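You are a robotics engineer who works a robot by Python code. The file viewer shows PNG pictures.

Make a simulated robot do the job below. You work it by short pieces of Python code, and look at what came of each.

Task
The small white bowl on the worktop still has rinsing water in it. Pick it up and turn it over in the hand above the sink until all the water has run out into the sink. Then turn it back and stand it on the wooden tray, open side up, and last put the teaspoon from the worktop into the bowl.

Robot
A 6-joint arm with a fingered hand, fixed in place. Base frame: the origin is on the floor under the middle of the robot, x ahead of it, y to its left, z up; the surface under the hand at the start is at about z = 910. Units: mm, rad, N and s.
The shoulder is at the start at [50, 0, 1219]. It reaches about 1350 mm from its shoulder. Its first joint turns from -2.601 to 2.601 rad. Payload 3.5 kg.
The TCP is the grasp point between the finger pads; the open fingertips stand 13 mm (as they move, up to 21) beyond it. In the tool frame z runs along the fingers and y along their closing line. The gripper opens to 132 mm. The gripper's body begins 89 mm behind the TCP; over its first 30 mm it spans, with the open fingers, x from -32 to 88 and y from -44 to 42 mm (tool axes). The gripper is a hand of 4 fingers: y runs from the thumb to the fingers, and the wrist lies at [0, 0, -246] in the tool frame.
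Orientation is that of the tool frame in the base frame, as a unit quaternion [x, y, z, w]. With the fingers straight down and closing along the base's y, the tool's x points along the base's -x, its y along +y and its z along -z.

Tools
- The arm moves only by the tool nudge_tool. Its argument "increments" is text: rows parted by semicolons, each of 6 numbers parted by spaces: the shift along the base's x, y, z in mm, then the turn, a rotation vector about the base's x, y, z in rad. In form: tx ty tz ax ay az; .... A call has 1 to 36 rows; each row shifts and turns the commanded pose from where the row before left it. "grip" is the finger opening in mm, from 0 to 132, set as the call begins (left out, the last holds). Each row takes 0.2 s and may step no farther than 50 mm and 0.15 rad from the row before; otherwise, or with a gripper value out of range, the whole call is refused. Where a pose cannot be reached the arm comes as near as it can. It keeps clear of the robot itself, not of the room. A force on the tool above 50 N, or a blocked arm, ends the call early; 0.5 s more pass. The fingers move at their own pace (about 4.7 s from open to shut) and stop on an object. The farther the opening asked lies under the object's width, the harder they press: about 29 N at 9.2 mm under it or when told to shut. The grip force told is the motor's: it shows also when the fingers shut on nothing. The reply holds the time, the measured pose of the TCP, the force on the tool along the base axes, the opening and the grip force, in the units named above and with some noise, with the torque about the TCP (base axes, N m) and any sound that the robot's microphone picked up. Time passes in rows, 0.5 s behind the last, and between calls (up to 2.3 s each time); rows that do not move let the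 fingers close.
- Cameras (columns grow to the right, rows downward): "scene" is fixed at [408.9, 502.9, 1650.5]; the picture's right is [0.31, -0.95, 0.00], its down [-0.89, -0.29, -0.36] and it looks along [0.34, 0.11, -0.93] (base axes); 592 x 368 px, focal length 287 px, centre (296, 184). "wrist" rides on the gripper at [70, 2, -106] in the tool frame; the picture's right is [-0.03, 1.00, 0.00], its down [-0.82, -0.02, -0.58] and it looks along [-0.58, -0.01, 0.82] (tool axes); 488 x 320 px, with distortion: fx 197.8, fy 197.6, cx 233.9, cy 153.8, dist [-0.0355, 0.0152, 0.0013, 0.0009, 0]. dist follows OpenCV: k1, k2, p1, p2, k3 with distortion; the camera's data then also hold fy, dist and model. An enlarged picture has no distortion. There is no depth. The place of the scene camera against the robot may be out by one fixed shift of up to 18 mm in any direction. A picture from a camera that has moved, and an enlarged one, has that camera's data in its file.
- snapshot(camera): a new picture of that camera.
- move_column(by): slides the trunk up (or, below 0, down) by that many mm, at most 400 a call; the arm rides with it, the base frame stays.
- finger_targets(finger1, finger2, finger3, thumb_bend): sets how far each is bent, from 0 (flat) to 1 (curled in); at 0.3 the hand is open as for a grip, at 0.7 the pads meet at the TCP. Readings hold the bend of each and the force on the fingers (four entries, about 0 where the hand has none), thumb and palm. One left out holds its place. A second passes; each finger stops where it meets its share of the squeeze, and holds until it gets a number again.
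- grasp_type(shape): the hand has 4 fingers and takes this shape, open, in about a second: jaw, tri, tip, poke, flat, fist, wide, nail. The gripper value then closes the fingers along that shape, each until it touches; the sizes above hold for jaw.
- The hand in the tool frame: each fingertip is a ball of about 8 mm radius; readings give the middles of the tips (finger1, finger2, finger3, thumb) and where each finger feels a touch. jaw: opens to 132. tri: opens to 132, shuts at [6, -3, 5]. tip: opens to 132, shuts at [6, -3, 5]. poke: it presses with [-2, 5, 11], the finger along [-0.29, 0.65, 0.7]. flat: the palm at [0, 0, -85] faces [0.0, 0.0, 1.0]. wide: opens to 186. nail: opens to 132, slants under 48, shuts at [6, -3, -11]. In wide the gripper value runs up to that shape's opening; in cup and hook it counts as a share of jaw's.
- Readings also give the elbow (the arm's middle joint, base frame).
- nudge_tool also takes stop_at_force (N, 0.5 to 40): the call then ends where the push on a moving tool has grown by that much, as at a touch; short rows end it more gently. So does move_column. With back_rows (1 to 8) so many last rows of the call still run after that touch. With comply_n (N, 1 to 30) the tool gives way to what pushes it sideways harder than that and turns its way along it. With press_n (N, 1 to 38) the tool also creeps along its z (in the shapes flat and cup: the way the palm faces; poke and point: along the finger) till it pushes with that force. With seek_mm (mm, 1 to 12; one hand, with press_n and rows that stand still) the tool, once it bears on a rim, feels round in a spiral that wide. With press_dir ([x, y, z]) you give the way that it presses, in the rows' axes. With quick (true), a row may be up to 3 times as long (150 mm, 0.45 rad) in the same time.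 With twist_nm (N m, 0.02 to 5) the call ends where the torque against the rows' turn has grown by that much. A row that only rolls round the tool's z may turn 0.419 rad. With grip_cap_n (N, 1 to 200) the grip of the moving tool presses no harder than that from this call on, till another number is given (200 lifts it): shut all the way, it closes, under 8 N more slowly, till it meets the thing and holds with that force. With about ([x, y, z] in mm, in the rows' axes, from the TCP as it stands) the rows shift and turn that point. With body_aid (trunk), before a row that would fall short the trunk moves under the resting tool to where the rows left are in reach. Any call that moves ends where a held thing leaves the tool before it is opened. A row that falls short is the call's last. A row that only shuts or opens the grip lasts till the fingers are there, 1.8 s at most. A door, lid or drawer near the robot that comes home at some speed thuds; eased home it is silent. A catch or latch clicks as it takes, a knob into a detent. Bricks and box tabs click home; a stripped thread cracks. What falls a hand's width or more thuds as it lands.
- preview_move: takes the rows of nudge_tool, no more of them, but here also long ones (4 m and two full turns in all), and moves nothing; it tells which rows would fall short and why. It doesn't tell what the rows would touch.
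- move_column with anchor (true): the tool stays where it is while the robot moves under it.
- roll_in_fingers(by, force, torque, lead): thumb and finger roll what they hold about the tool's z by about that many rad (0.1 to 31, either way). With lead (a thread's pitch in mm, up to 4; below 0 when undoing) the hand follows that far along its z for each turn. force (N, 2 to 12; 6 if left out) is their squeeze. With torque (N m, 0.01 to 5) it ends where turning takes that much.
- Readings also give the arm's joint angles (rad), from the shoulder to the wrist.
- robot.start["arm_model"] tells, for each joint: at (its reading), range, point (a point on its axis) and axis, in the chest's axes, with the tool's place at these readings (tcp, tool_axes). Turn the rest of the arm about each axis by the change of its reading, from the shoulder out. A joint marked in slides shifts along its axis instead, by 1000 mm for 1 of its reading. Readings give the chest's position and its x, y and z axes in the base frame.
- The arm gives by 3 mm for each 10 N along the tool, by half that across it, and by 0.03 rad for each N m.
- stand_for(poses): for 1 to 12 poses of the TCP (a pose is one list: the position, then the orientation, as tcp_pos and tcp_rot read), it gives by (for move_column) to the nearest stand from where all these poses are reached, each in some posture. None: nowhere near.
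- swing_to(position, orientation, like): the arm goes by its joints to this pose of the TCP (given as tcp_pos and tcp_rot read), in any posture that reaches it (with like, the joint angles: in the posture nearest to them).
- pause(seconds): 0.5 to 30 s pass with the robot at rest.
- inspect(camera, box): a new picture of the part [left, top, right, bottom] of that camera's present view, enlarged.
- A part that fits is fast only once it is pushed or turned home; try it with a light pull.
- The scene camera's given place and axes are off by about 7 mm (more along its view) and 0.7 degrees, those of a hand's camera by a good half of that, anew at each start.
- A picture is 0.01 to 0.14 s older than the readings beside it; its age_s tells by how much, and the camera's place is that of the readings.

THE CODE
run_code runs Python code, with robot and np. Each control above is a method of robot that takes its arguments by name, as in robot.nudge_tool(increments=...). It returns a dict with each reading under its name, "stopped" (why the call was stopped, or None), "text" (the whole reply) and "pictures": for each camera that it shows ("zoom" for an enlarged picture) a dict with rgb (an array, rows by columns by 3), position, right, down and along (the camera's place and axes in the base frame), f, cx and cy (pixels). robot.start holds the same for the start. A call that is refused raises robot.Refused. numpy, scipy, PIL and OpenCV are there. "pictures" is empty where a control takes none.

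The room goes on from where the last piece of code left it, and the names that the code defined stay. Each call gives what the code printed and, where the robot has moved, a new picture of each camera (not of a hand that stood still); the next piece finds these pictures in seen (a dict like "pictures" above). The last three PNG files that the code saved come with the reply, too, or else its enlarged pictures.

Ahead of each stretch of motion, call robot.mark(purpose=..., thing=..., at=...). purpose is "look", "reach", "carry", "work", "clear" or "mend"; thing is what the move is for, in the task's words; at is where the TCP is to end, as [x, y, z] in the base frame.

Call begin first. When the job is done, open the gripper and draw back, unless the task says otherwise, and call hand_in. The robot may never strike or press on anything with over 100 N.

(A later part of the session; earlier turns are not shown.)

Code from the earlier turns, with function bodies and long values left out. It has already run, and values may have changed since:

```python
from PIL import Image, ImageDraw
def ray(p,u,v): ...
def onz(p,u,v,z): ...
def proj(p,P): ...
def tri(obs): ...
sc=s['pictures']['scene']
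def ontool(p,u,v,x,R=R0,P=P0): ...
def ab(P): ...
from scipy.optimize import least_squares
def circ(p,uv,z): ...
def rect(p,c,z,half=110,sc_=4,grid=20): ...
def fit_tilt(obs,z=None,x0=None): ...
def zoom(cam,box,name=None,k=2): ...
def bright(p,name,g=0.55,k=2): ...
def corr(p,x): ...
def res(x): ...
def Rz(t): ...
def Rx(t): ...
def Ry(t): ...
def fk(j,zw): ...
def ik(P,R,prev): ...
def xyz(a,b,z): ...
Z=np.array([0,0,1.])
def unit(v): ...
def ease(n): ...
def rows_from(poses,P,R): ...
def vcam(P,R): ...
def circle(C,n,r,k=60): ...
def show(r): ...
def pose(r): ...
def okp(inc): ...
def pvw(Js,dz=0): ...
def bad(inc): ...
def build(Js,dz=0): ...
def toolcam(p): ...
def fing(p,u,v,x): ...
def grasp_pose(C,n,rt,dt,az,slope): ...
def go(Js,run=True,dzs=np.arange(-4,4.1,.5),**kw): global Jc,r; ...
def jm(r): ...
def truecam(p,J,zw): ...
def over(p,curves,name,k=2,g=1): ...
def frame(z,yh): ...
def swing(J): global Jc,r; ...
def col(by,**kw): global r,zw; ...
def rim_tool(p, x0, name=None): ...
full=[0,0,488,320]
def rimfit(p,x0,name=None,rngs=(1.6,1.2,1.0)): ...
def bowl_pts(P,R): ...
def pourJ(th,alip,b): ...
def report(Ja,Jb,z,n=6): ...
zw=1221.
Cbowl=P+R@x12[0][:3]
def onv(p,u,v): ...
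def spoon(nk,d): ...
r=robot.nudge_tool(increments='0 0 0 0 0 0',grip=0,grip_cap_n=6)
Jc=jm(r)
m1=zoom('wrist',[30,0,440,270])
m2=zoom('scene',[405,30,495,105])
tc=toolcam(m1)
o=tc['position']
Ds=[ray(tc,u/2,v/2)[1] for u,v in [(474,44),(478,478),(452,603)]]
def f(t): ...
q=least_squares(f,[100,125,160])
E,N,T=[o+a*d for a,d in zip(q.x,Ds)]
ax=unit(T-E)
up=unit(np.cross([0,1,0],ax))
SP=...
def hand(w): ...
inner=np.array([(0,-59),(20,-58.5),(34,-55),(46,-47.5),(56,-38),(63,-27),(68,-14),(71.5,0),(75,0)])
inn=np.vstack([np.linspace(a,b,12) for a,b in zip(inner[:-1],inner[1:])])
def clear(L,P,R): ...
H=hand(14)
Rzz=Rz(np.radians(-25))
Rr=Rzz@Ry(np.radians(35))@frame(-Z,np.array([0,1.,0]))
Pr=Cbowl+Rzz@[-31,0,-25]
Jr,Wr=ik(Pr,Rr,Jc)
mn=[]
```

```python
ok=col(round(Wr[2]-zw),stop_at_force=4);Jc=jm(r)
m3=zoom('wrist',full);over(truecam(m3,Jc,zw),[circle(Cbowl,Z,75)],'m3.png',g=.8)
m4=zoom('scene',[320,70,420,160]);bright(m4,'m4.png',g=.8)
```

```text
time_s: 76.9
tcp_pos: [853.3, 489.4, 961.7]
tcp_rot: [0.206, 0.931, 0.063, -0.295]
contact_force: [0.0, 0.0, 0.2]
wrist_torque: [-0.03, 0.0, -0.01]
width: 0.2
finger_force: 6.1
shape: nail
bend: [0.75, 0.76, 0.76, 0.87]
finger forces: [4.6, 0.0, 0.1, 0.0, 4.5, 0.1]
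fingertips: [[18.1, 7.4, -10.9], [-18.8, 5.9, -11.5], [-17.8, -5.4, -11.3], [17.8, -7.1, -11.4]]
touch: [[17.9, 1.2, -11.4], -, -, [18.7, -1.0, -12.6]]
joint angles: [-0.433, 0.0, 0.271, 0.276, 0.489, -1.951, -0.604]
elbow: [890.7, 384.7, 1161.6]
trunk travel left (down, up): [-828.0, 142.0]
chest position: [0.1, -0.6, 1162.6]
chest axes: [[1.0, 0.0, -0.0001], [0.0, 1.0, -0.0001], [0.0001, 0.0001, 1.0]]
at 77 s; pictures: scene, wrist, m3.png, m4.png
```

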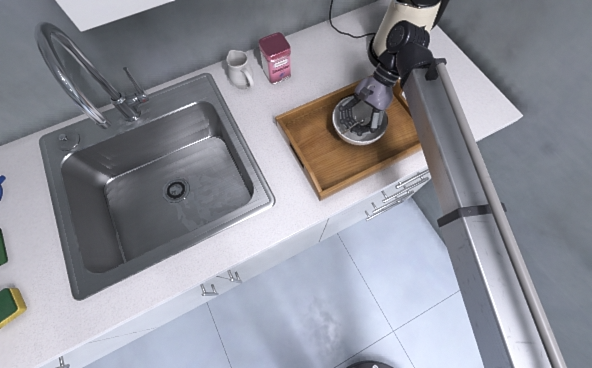

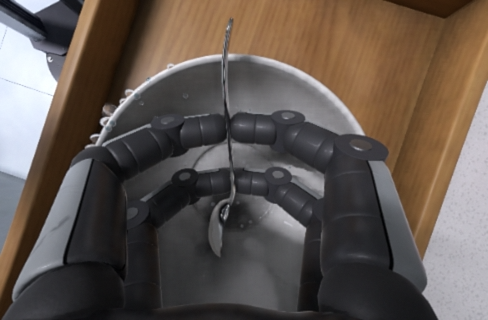

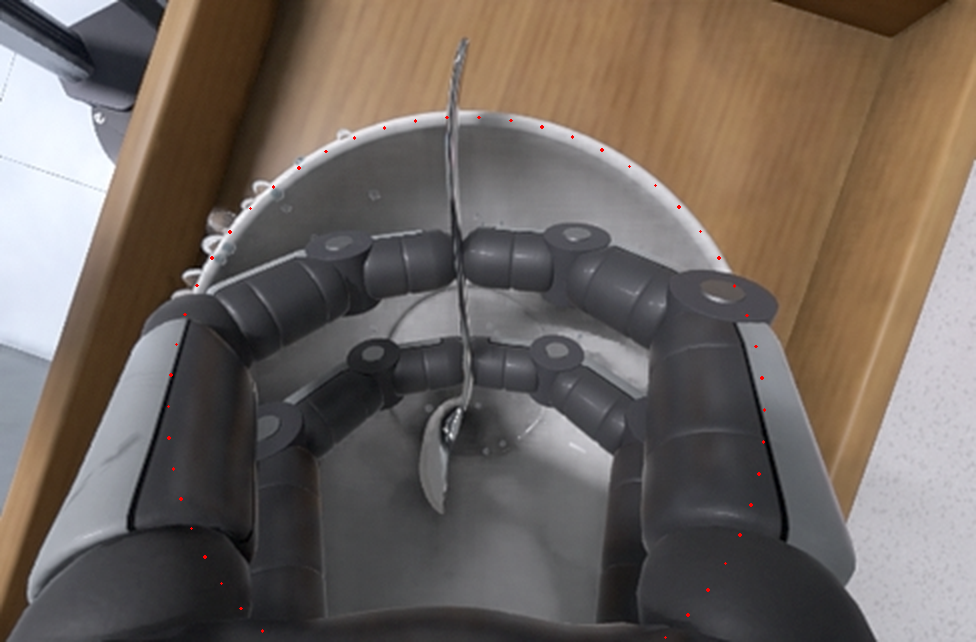

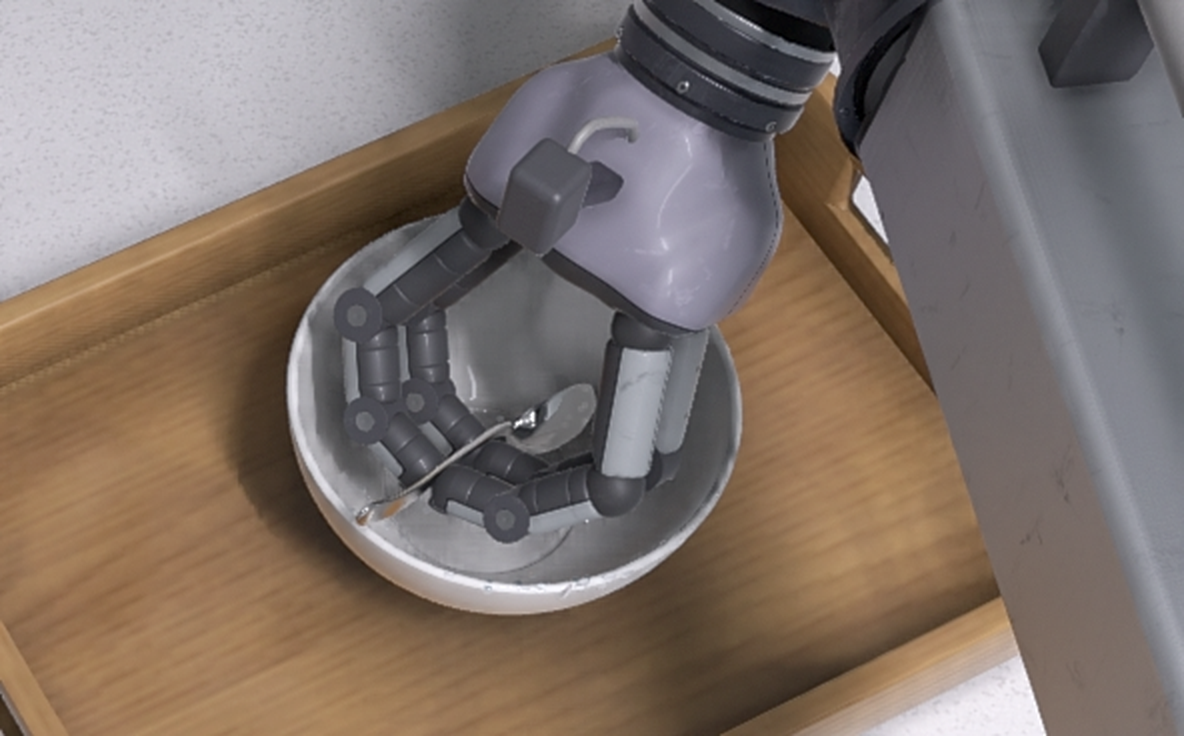

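```python
robot.mark(purpose='clear',thing='teaspoon',at=[853,489,1065])
r=robot.nudge_tool(increments='0 0 0 0 0 0',grip=16);print(r['text']);Jc=jm(r)
m3=zoom('wrist',full);bright(m3,'m3.png',g=.8)
m4=zoom('scene',[320,70,420,160]);bright(m4,'m4.png',g=.8)
```

```text
time_s: 78.3
tcp_pos: [853.2, 489.4, 961.9]
tcp_rot: [0.207, 0.931, 0.064, -0.292]
contact_force: [-0.2, 0.6, -0.2]
mean force: [0.05, -0.01, -0.1]
wrist_torque: [-0.03, 0.02, 0.02]
width: 14.8
finger_force: 0.1
shape: nail
bend: [0.71, 0.71, 0.71, 0.55]
finger forces: [0.0, 0.0, 0.0, 0.0, 0.1, 0.0]
fingertips: [[18.3, 15.5, -10.1], [-17.7, 14.9, -10.5], [-18.0, -16.6, -10.5], [17.4, -15.5, -10.8]]
joint angles: [-0.433, 0.0, 0.271, 0.276, 0.489, -1.951, -0.604]
elbow: [890.7, 384.7, 1161.6]
joints allow a turn about the tool's z of: [3.491, -2.269]
trunk travel left (down, up): [-828.0, 142.0]
chest position: [-0.0, -0.7, 1162.7]
chest axes: [[1.0, 0.0, 0.0], [0.0, 1.0, 0.0], [0.0, 0.0, 1.0]]
at 78 s; pictures: scene, wrist, m3.png, m4.png
```

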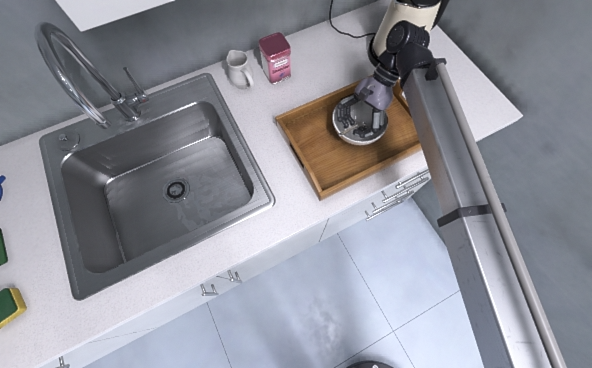

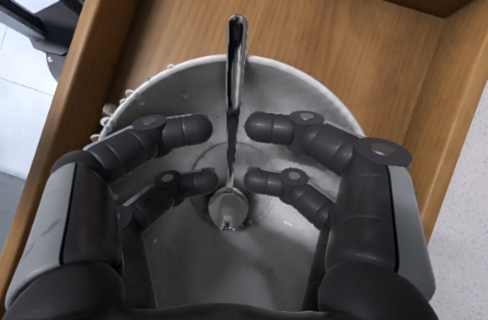

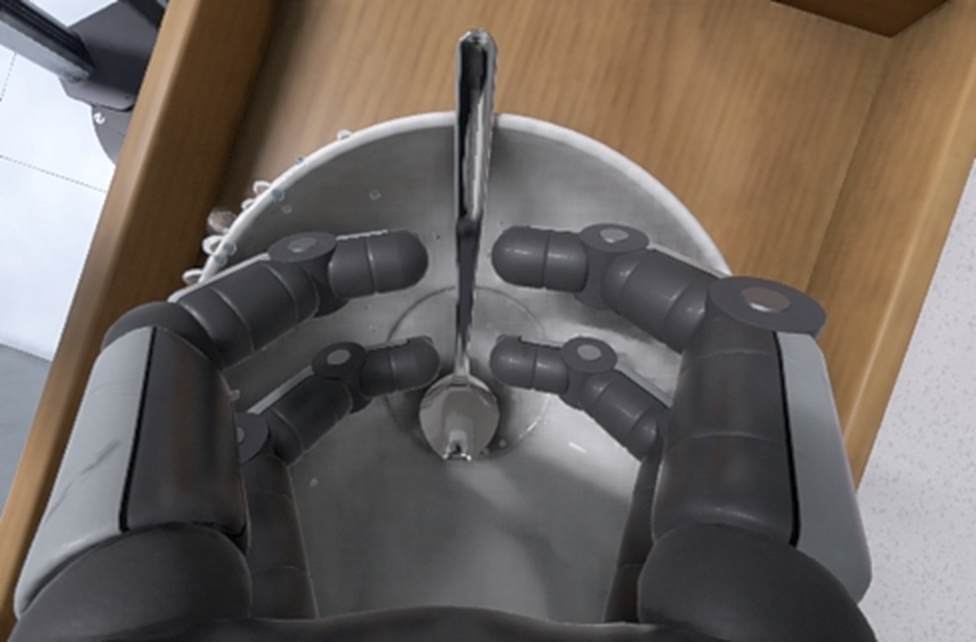

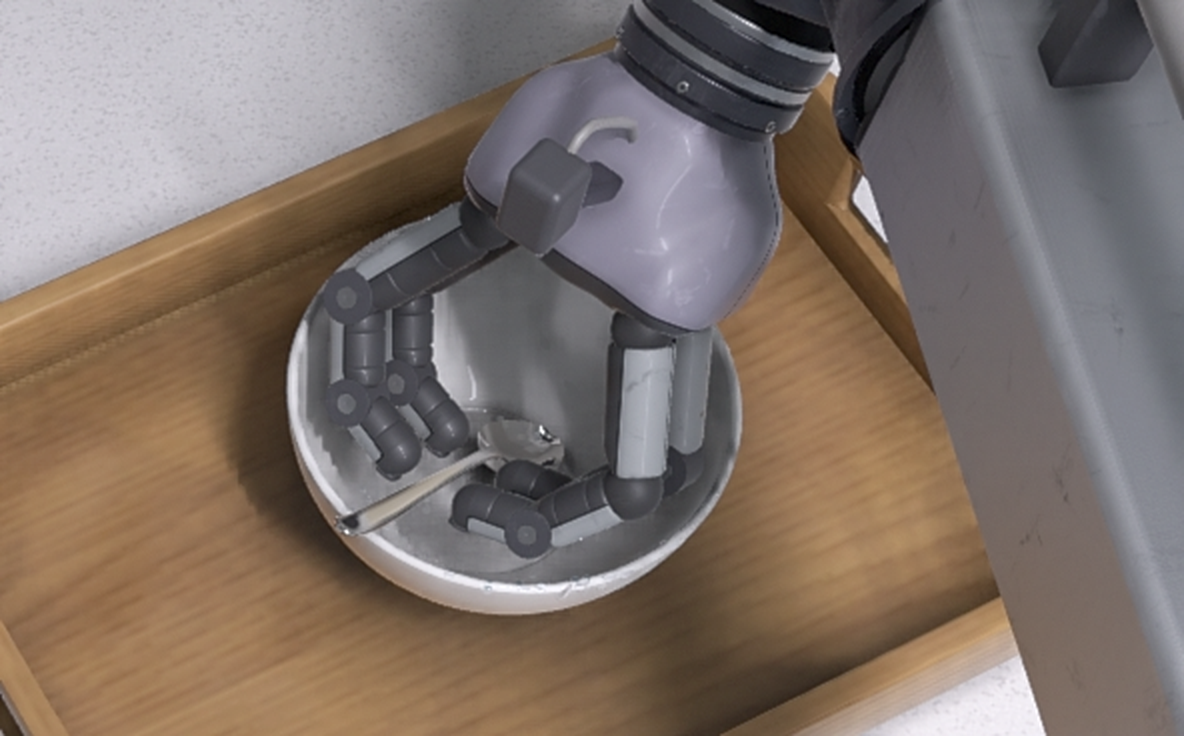

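```python
Je=Jc.copy();Je[2]-=.055;Je[3]-=.055;Je[0]+=.06
robot.mark(purpose='clear',thing='teaspoon',at=[round(float(v)) for v in fk(Je,zw+125)[0]])
col(125);Jc=jm(r)
go([Jc+(Je-Jc)*t for t in ease(6)],dzs=np.arange(-3,3.1,.5),grip=132,grip_cap_n=200)
m4=zoom('scene',[300,70,430,165]);bright(m4,'m4.png',g=1)
m5=zoom('scene',[30,10,470,300]);bright(m5,'m5.png',g=1)
now=robot.snapshot(camera='scene')['pictures']['scene']['rgb']
Image.fromarray(np.clip(abs(now.astype(int)-sc['rgb'].astype(int))*3,0,255).astype(np.uint8)).resize((1184,736)).save('diff.png')
```

```text
time_s: 80.3
tcp_pos: [854.4, 490.3, 1085.6]
tcp_rot: [0.208, 0.932, 0.063, -0.292]
contact_force: [0.1, -0.8, 0.5]
wrist_torque: [0.01, 0.02, 0.0]
width: 14.8
finger_force: 0.0
shape: nail
bend: [0.71, 0.71, 0.71, 0.55]
finger forces: [0.1, 0.0, 0.0, 0.1, 0.0, 0.0]
fingertips: [[18.3, 15.5, -10.1], [-17.7, 14.9, -10.5], [-18.0, -16.6, -10.5], [17.4, -15.5, -10.8]]
joint angles: [-0.433, 0.0, 0.271, 0.276, 0.487, -1.95, -0.606]
elbow: [892.1, 389.7, 1289.2]
trunk travel left (down, up): [-953.0, 17.0]
chest position: [0.5, 0.1, 1289.3]
chest axes: [[1.0, 0.0, -0.0002], [0.0, 1.0, -0.0001], [0.0002, 0.0001, 1.0]]
good dz [-2.0, -1.5, -1.0, -0.5, 0.0, 0.5, 1.0, 1.5, 2.0] (np.float64(23.44400777164448), np.float64(0.01224223872831884))
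time_s: 81.9
tcp_pos: [779.7, 399.7, 1086.8]
tcp_rot: [0.236, 0.924, 0.073, -0.291]
contact_force: [0.0, -0.5, -1.1]
wrist_torque: [0.02, -0.02, 0.01]
width: 129.3
finger_force: 0.1
shape: nail
bend: [0.3, 0.3, 0.3, 0.31]
finger forces: [0.0, 0.0, 0.1, 0.0, 0.0, 0.1]
fingertips: [[18.0, 74.0, 4.5], [-18.2, 73.6, 4.9], [-18.1, -73.6, 4.3], [18.2, -72.7, 6.6]]
joint angles: [-0.372, 0.0, 0.216, 0.222, 0.49, -1.951, -0.602]
elbow: [810.5, 297.2, 1286.7]
joints allow a turn about the tool's z of: [3.491, -2.269]
trunk travel left (down, up): [-953.0, 17.0]
chest position: [0.3, 0.0, 1289.4]
chest axes: [[1.0, 0.0, 0.0], [0.0, 1.0, 0.0], [0.0, 0.0, 1.0]]
aim [ 779.676  400.904 1085.893] [-0.373  0.     0.219  0.219  0.489 -1.951 -0.604]
at 82 s; pictures: scene, wrist, m4.png, m5.png, diff.png
```

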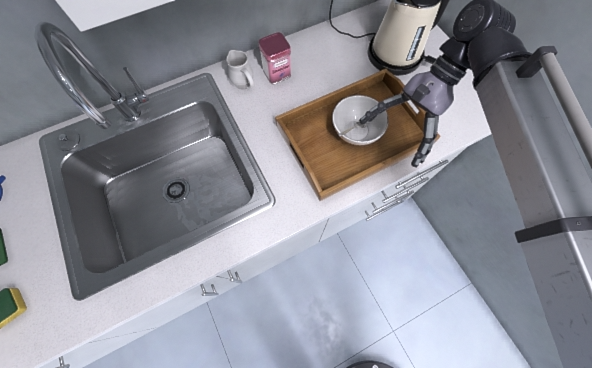

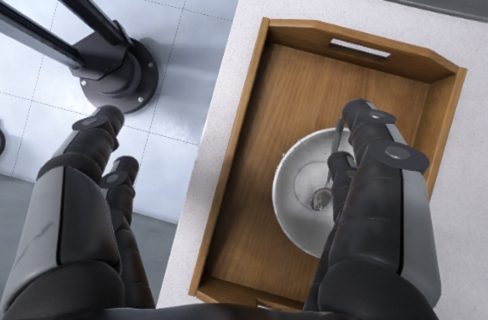

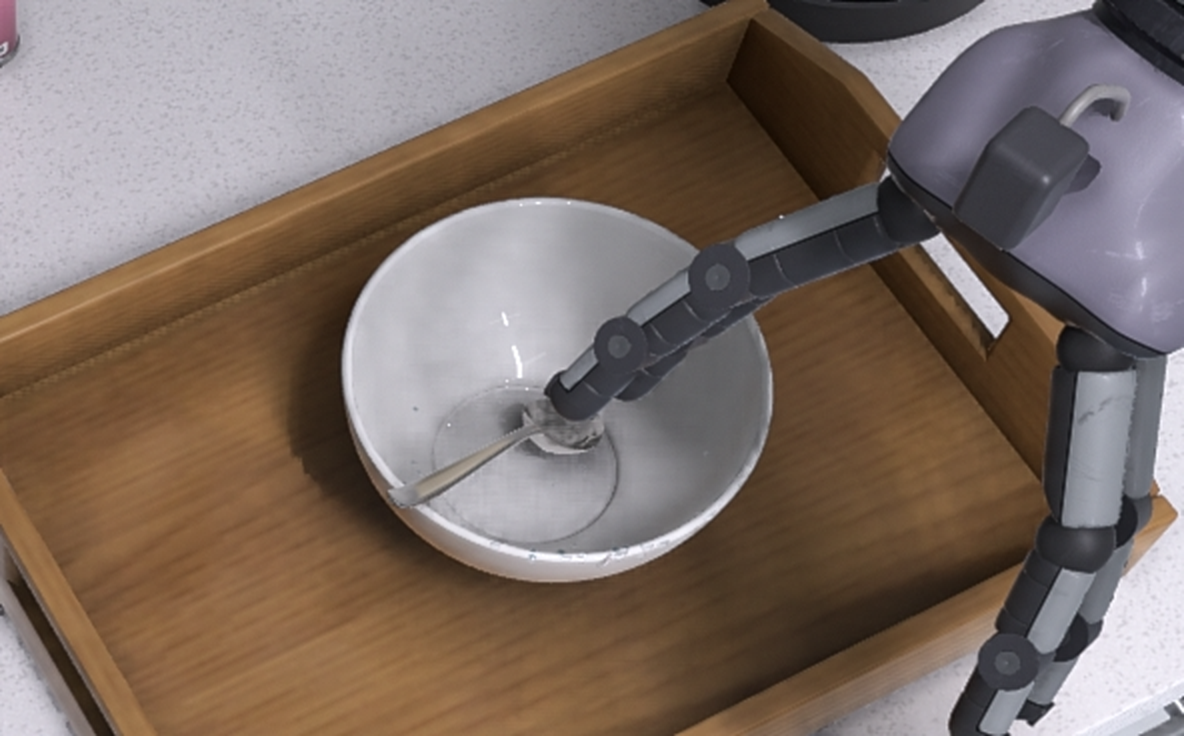

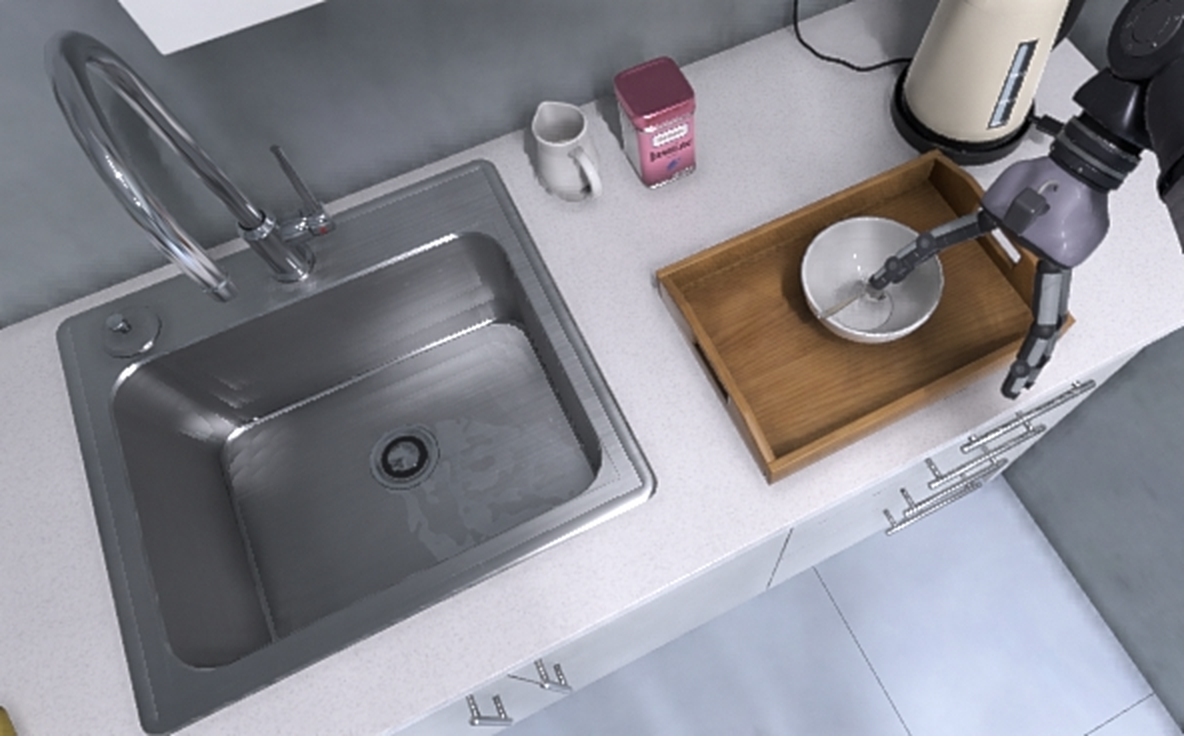

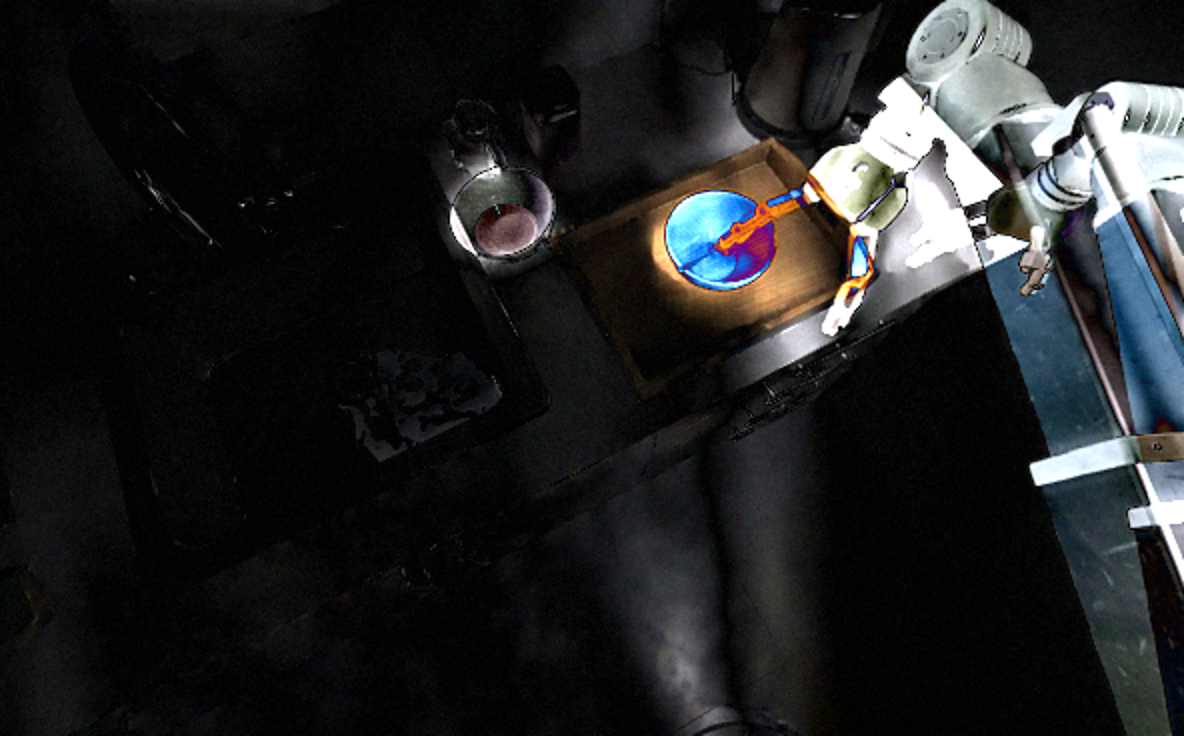

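Request:
hand_in()

```text
Handed in.
```

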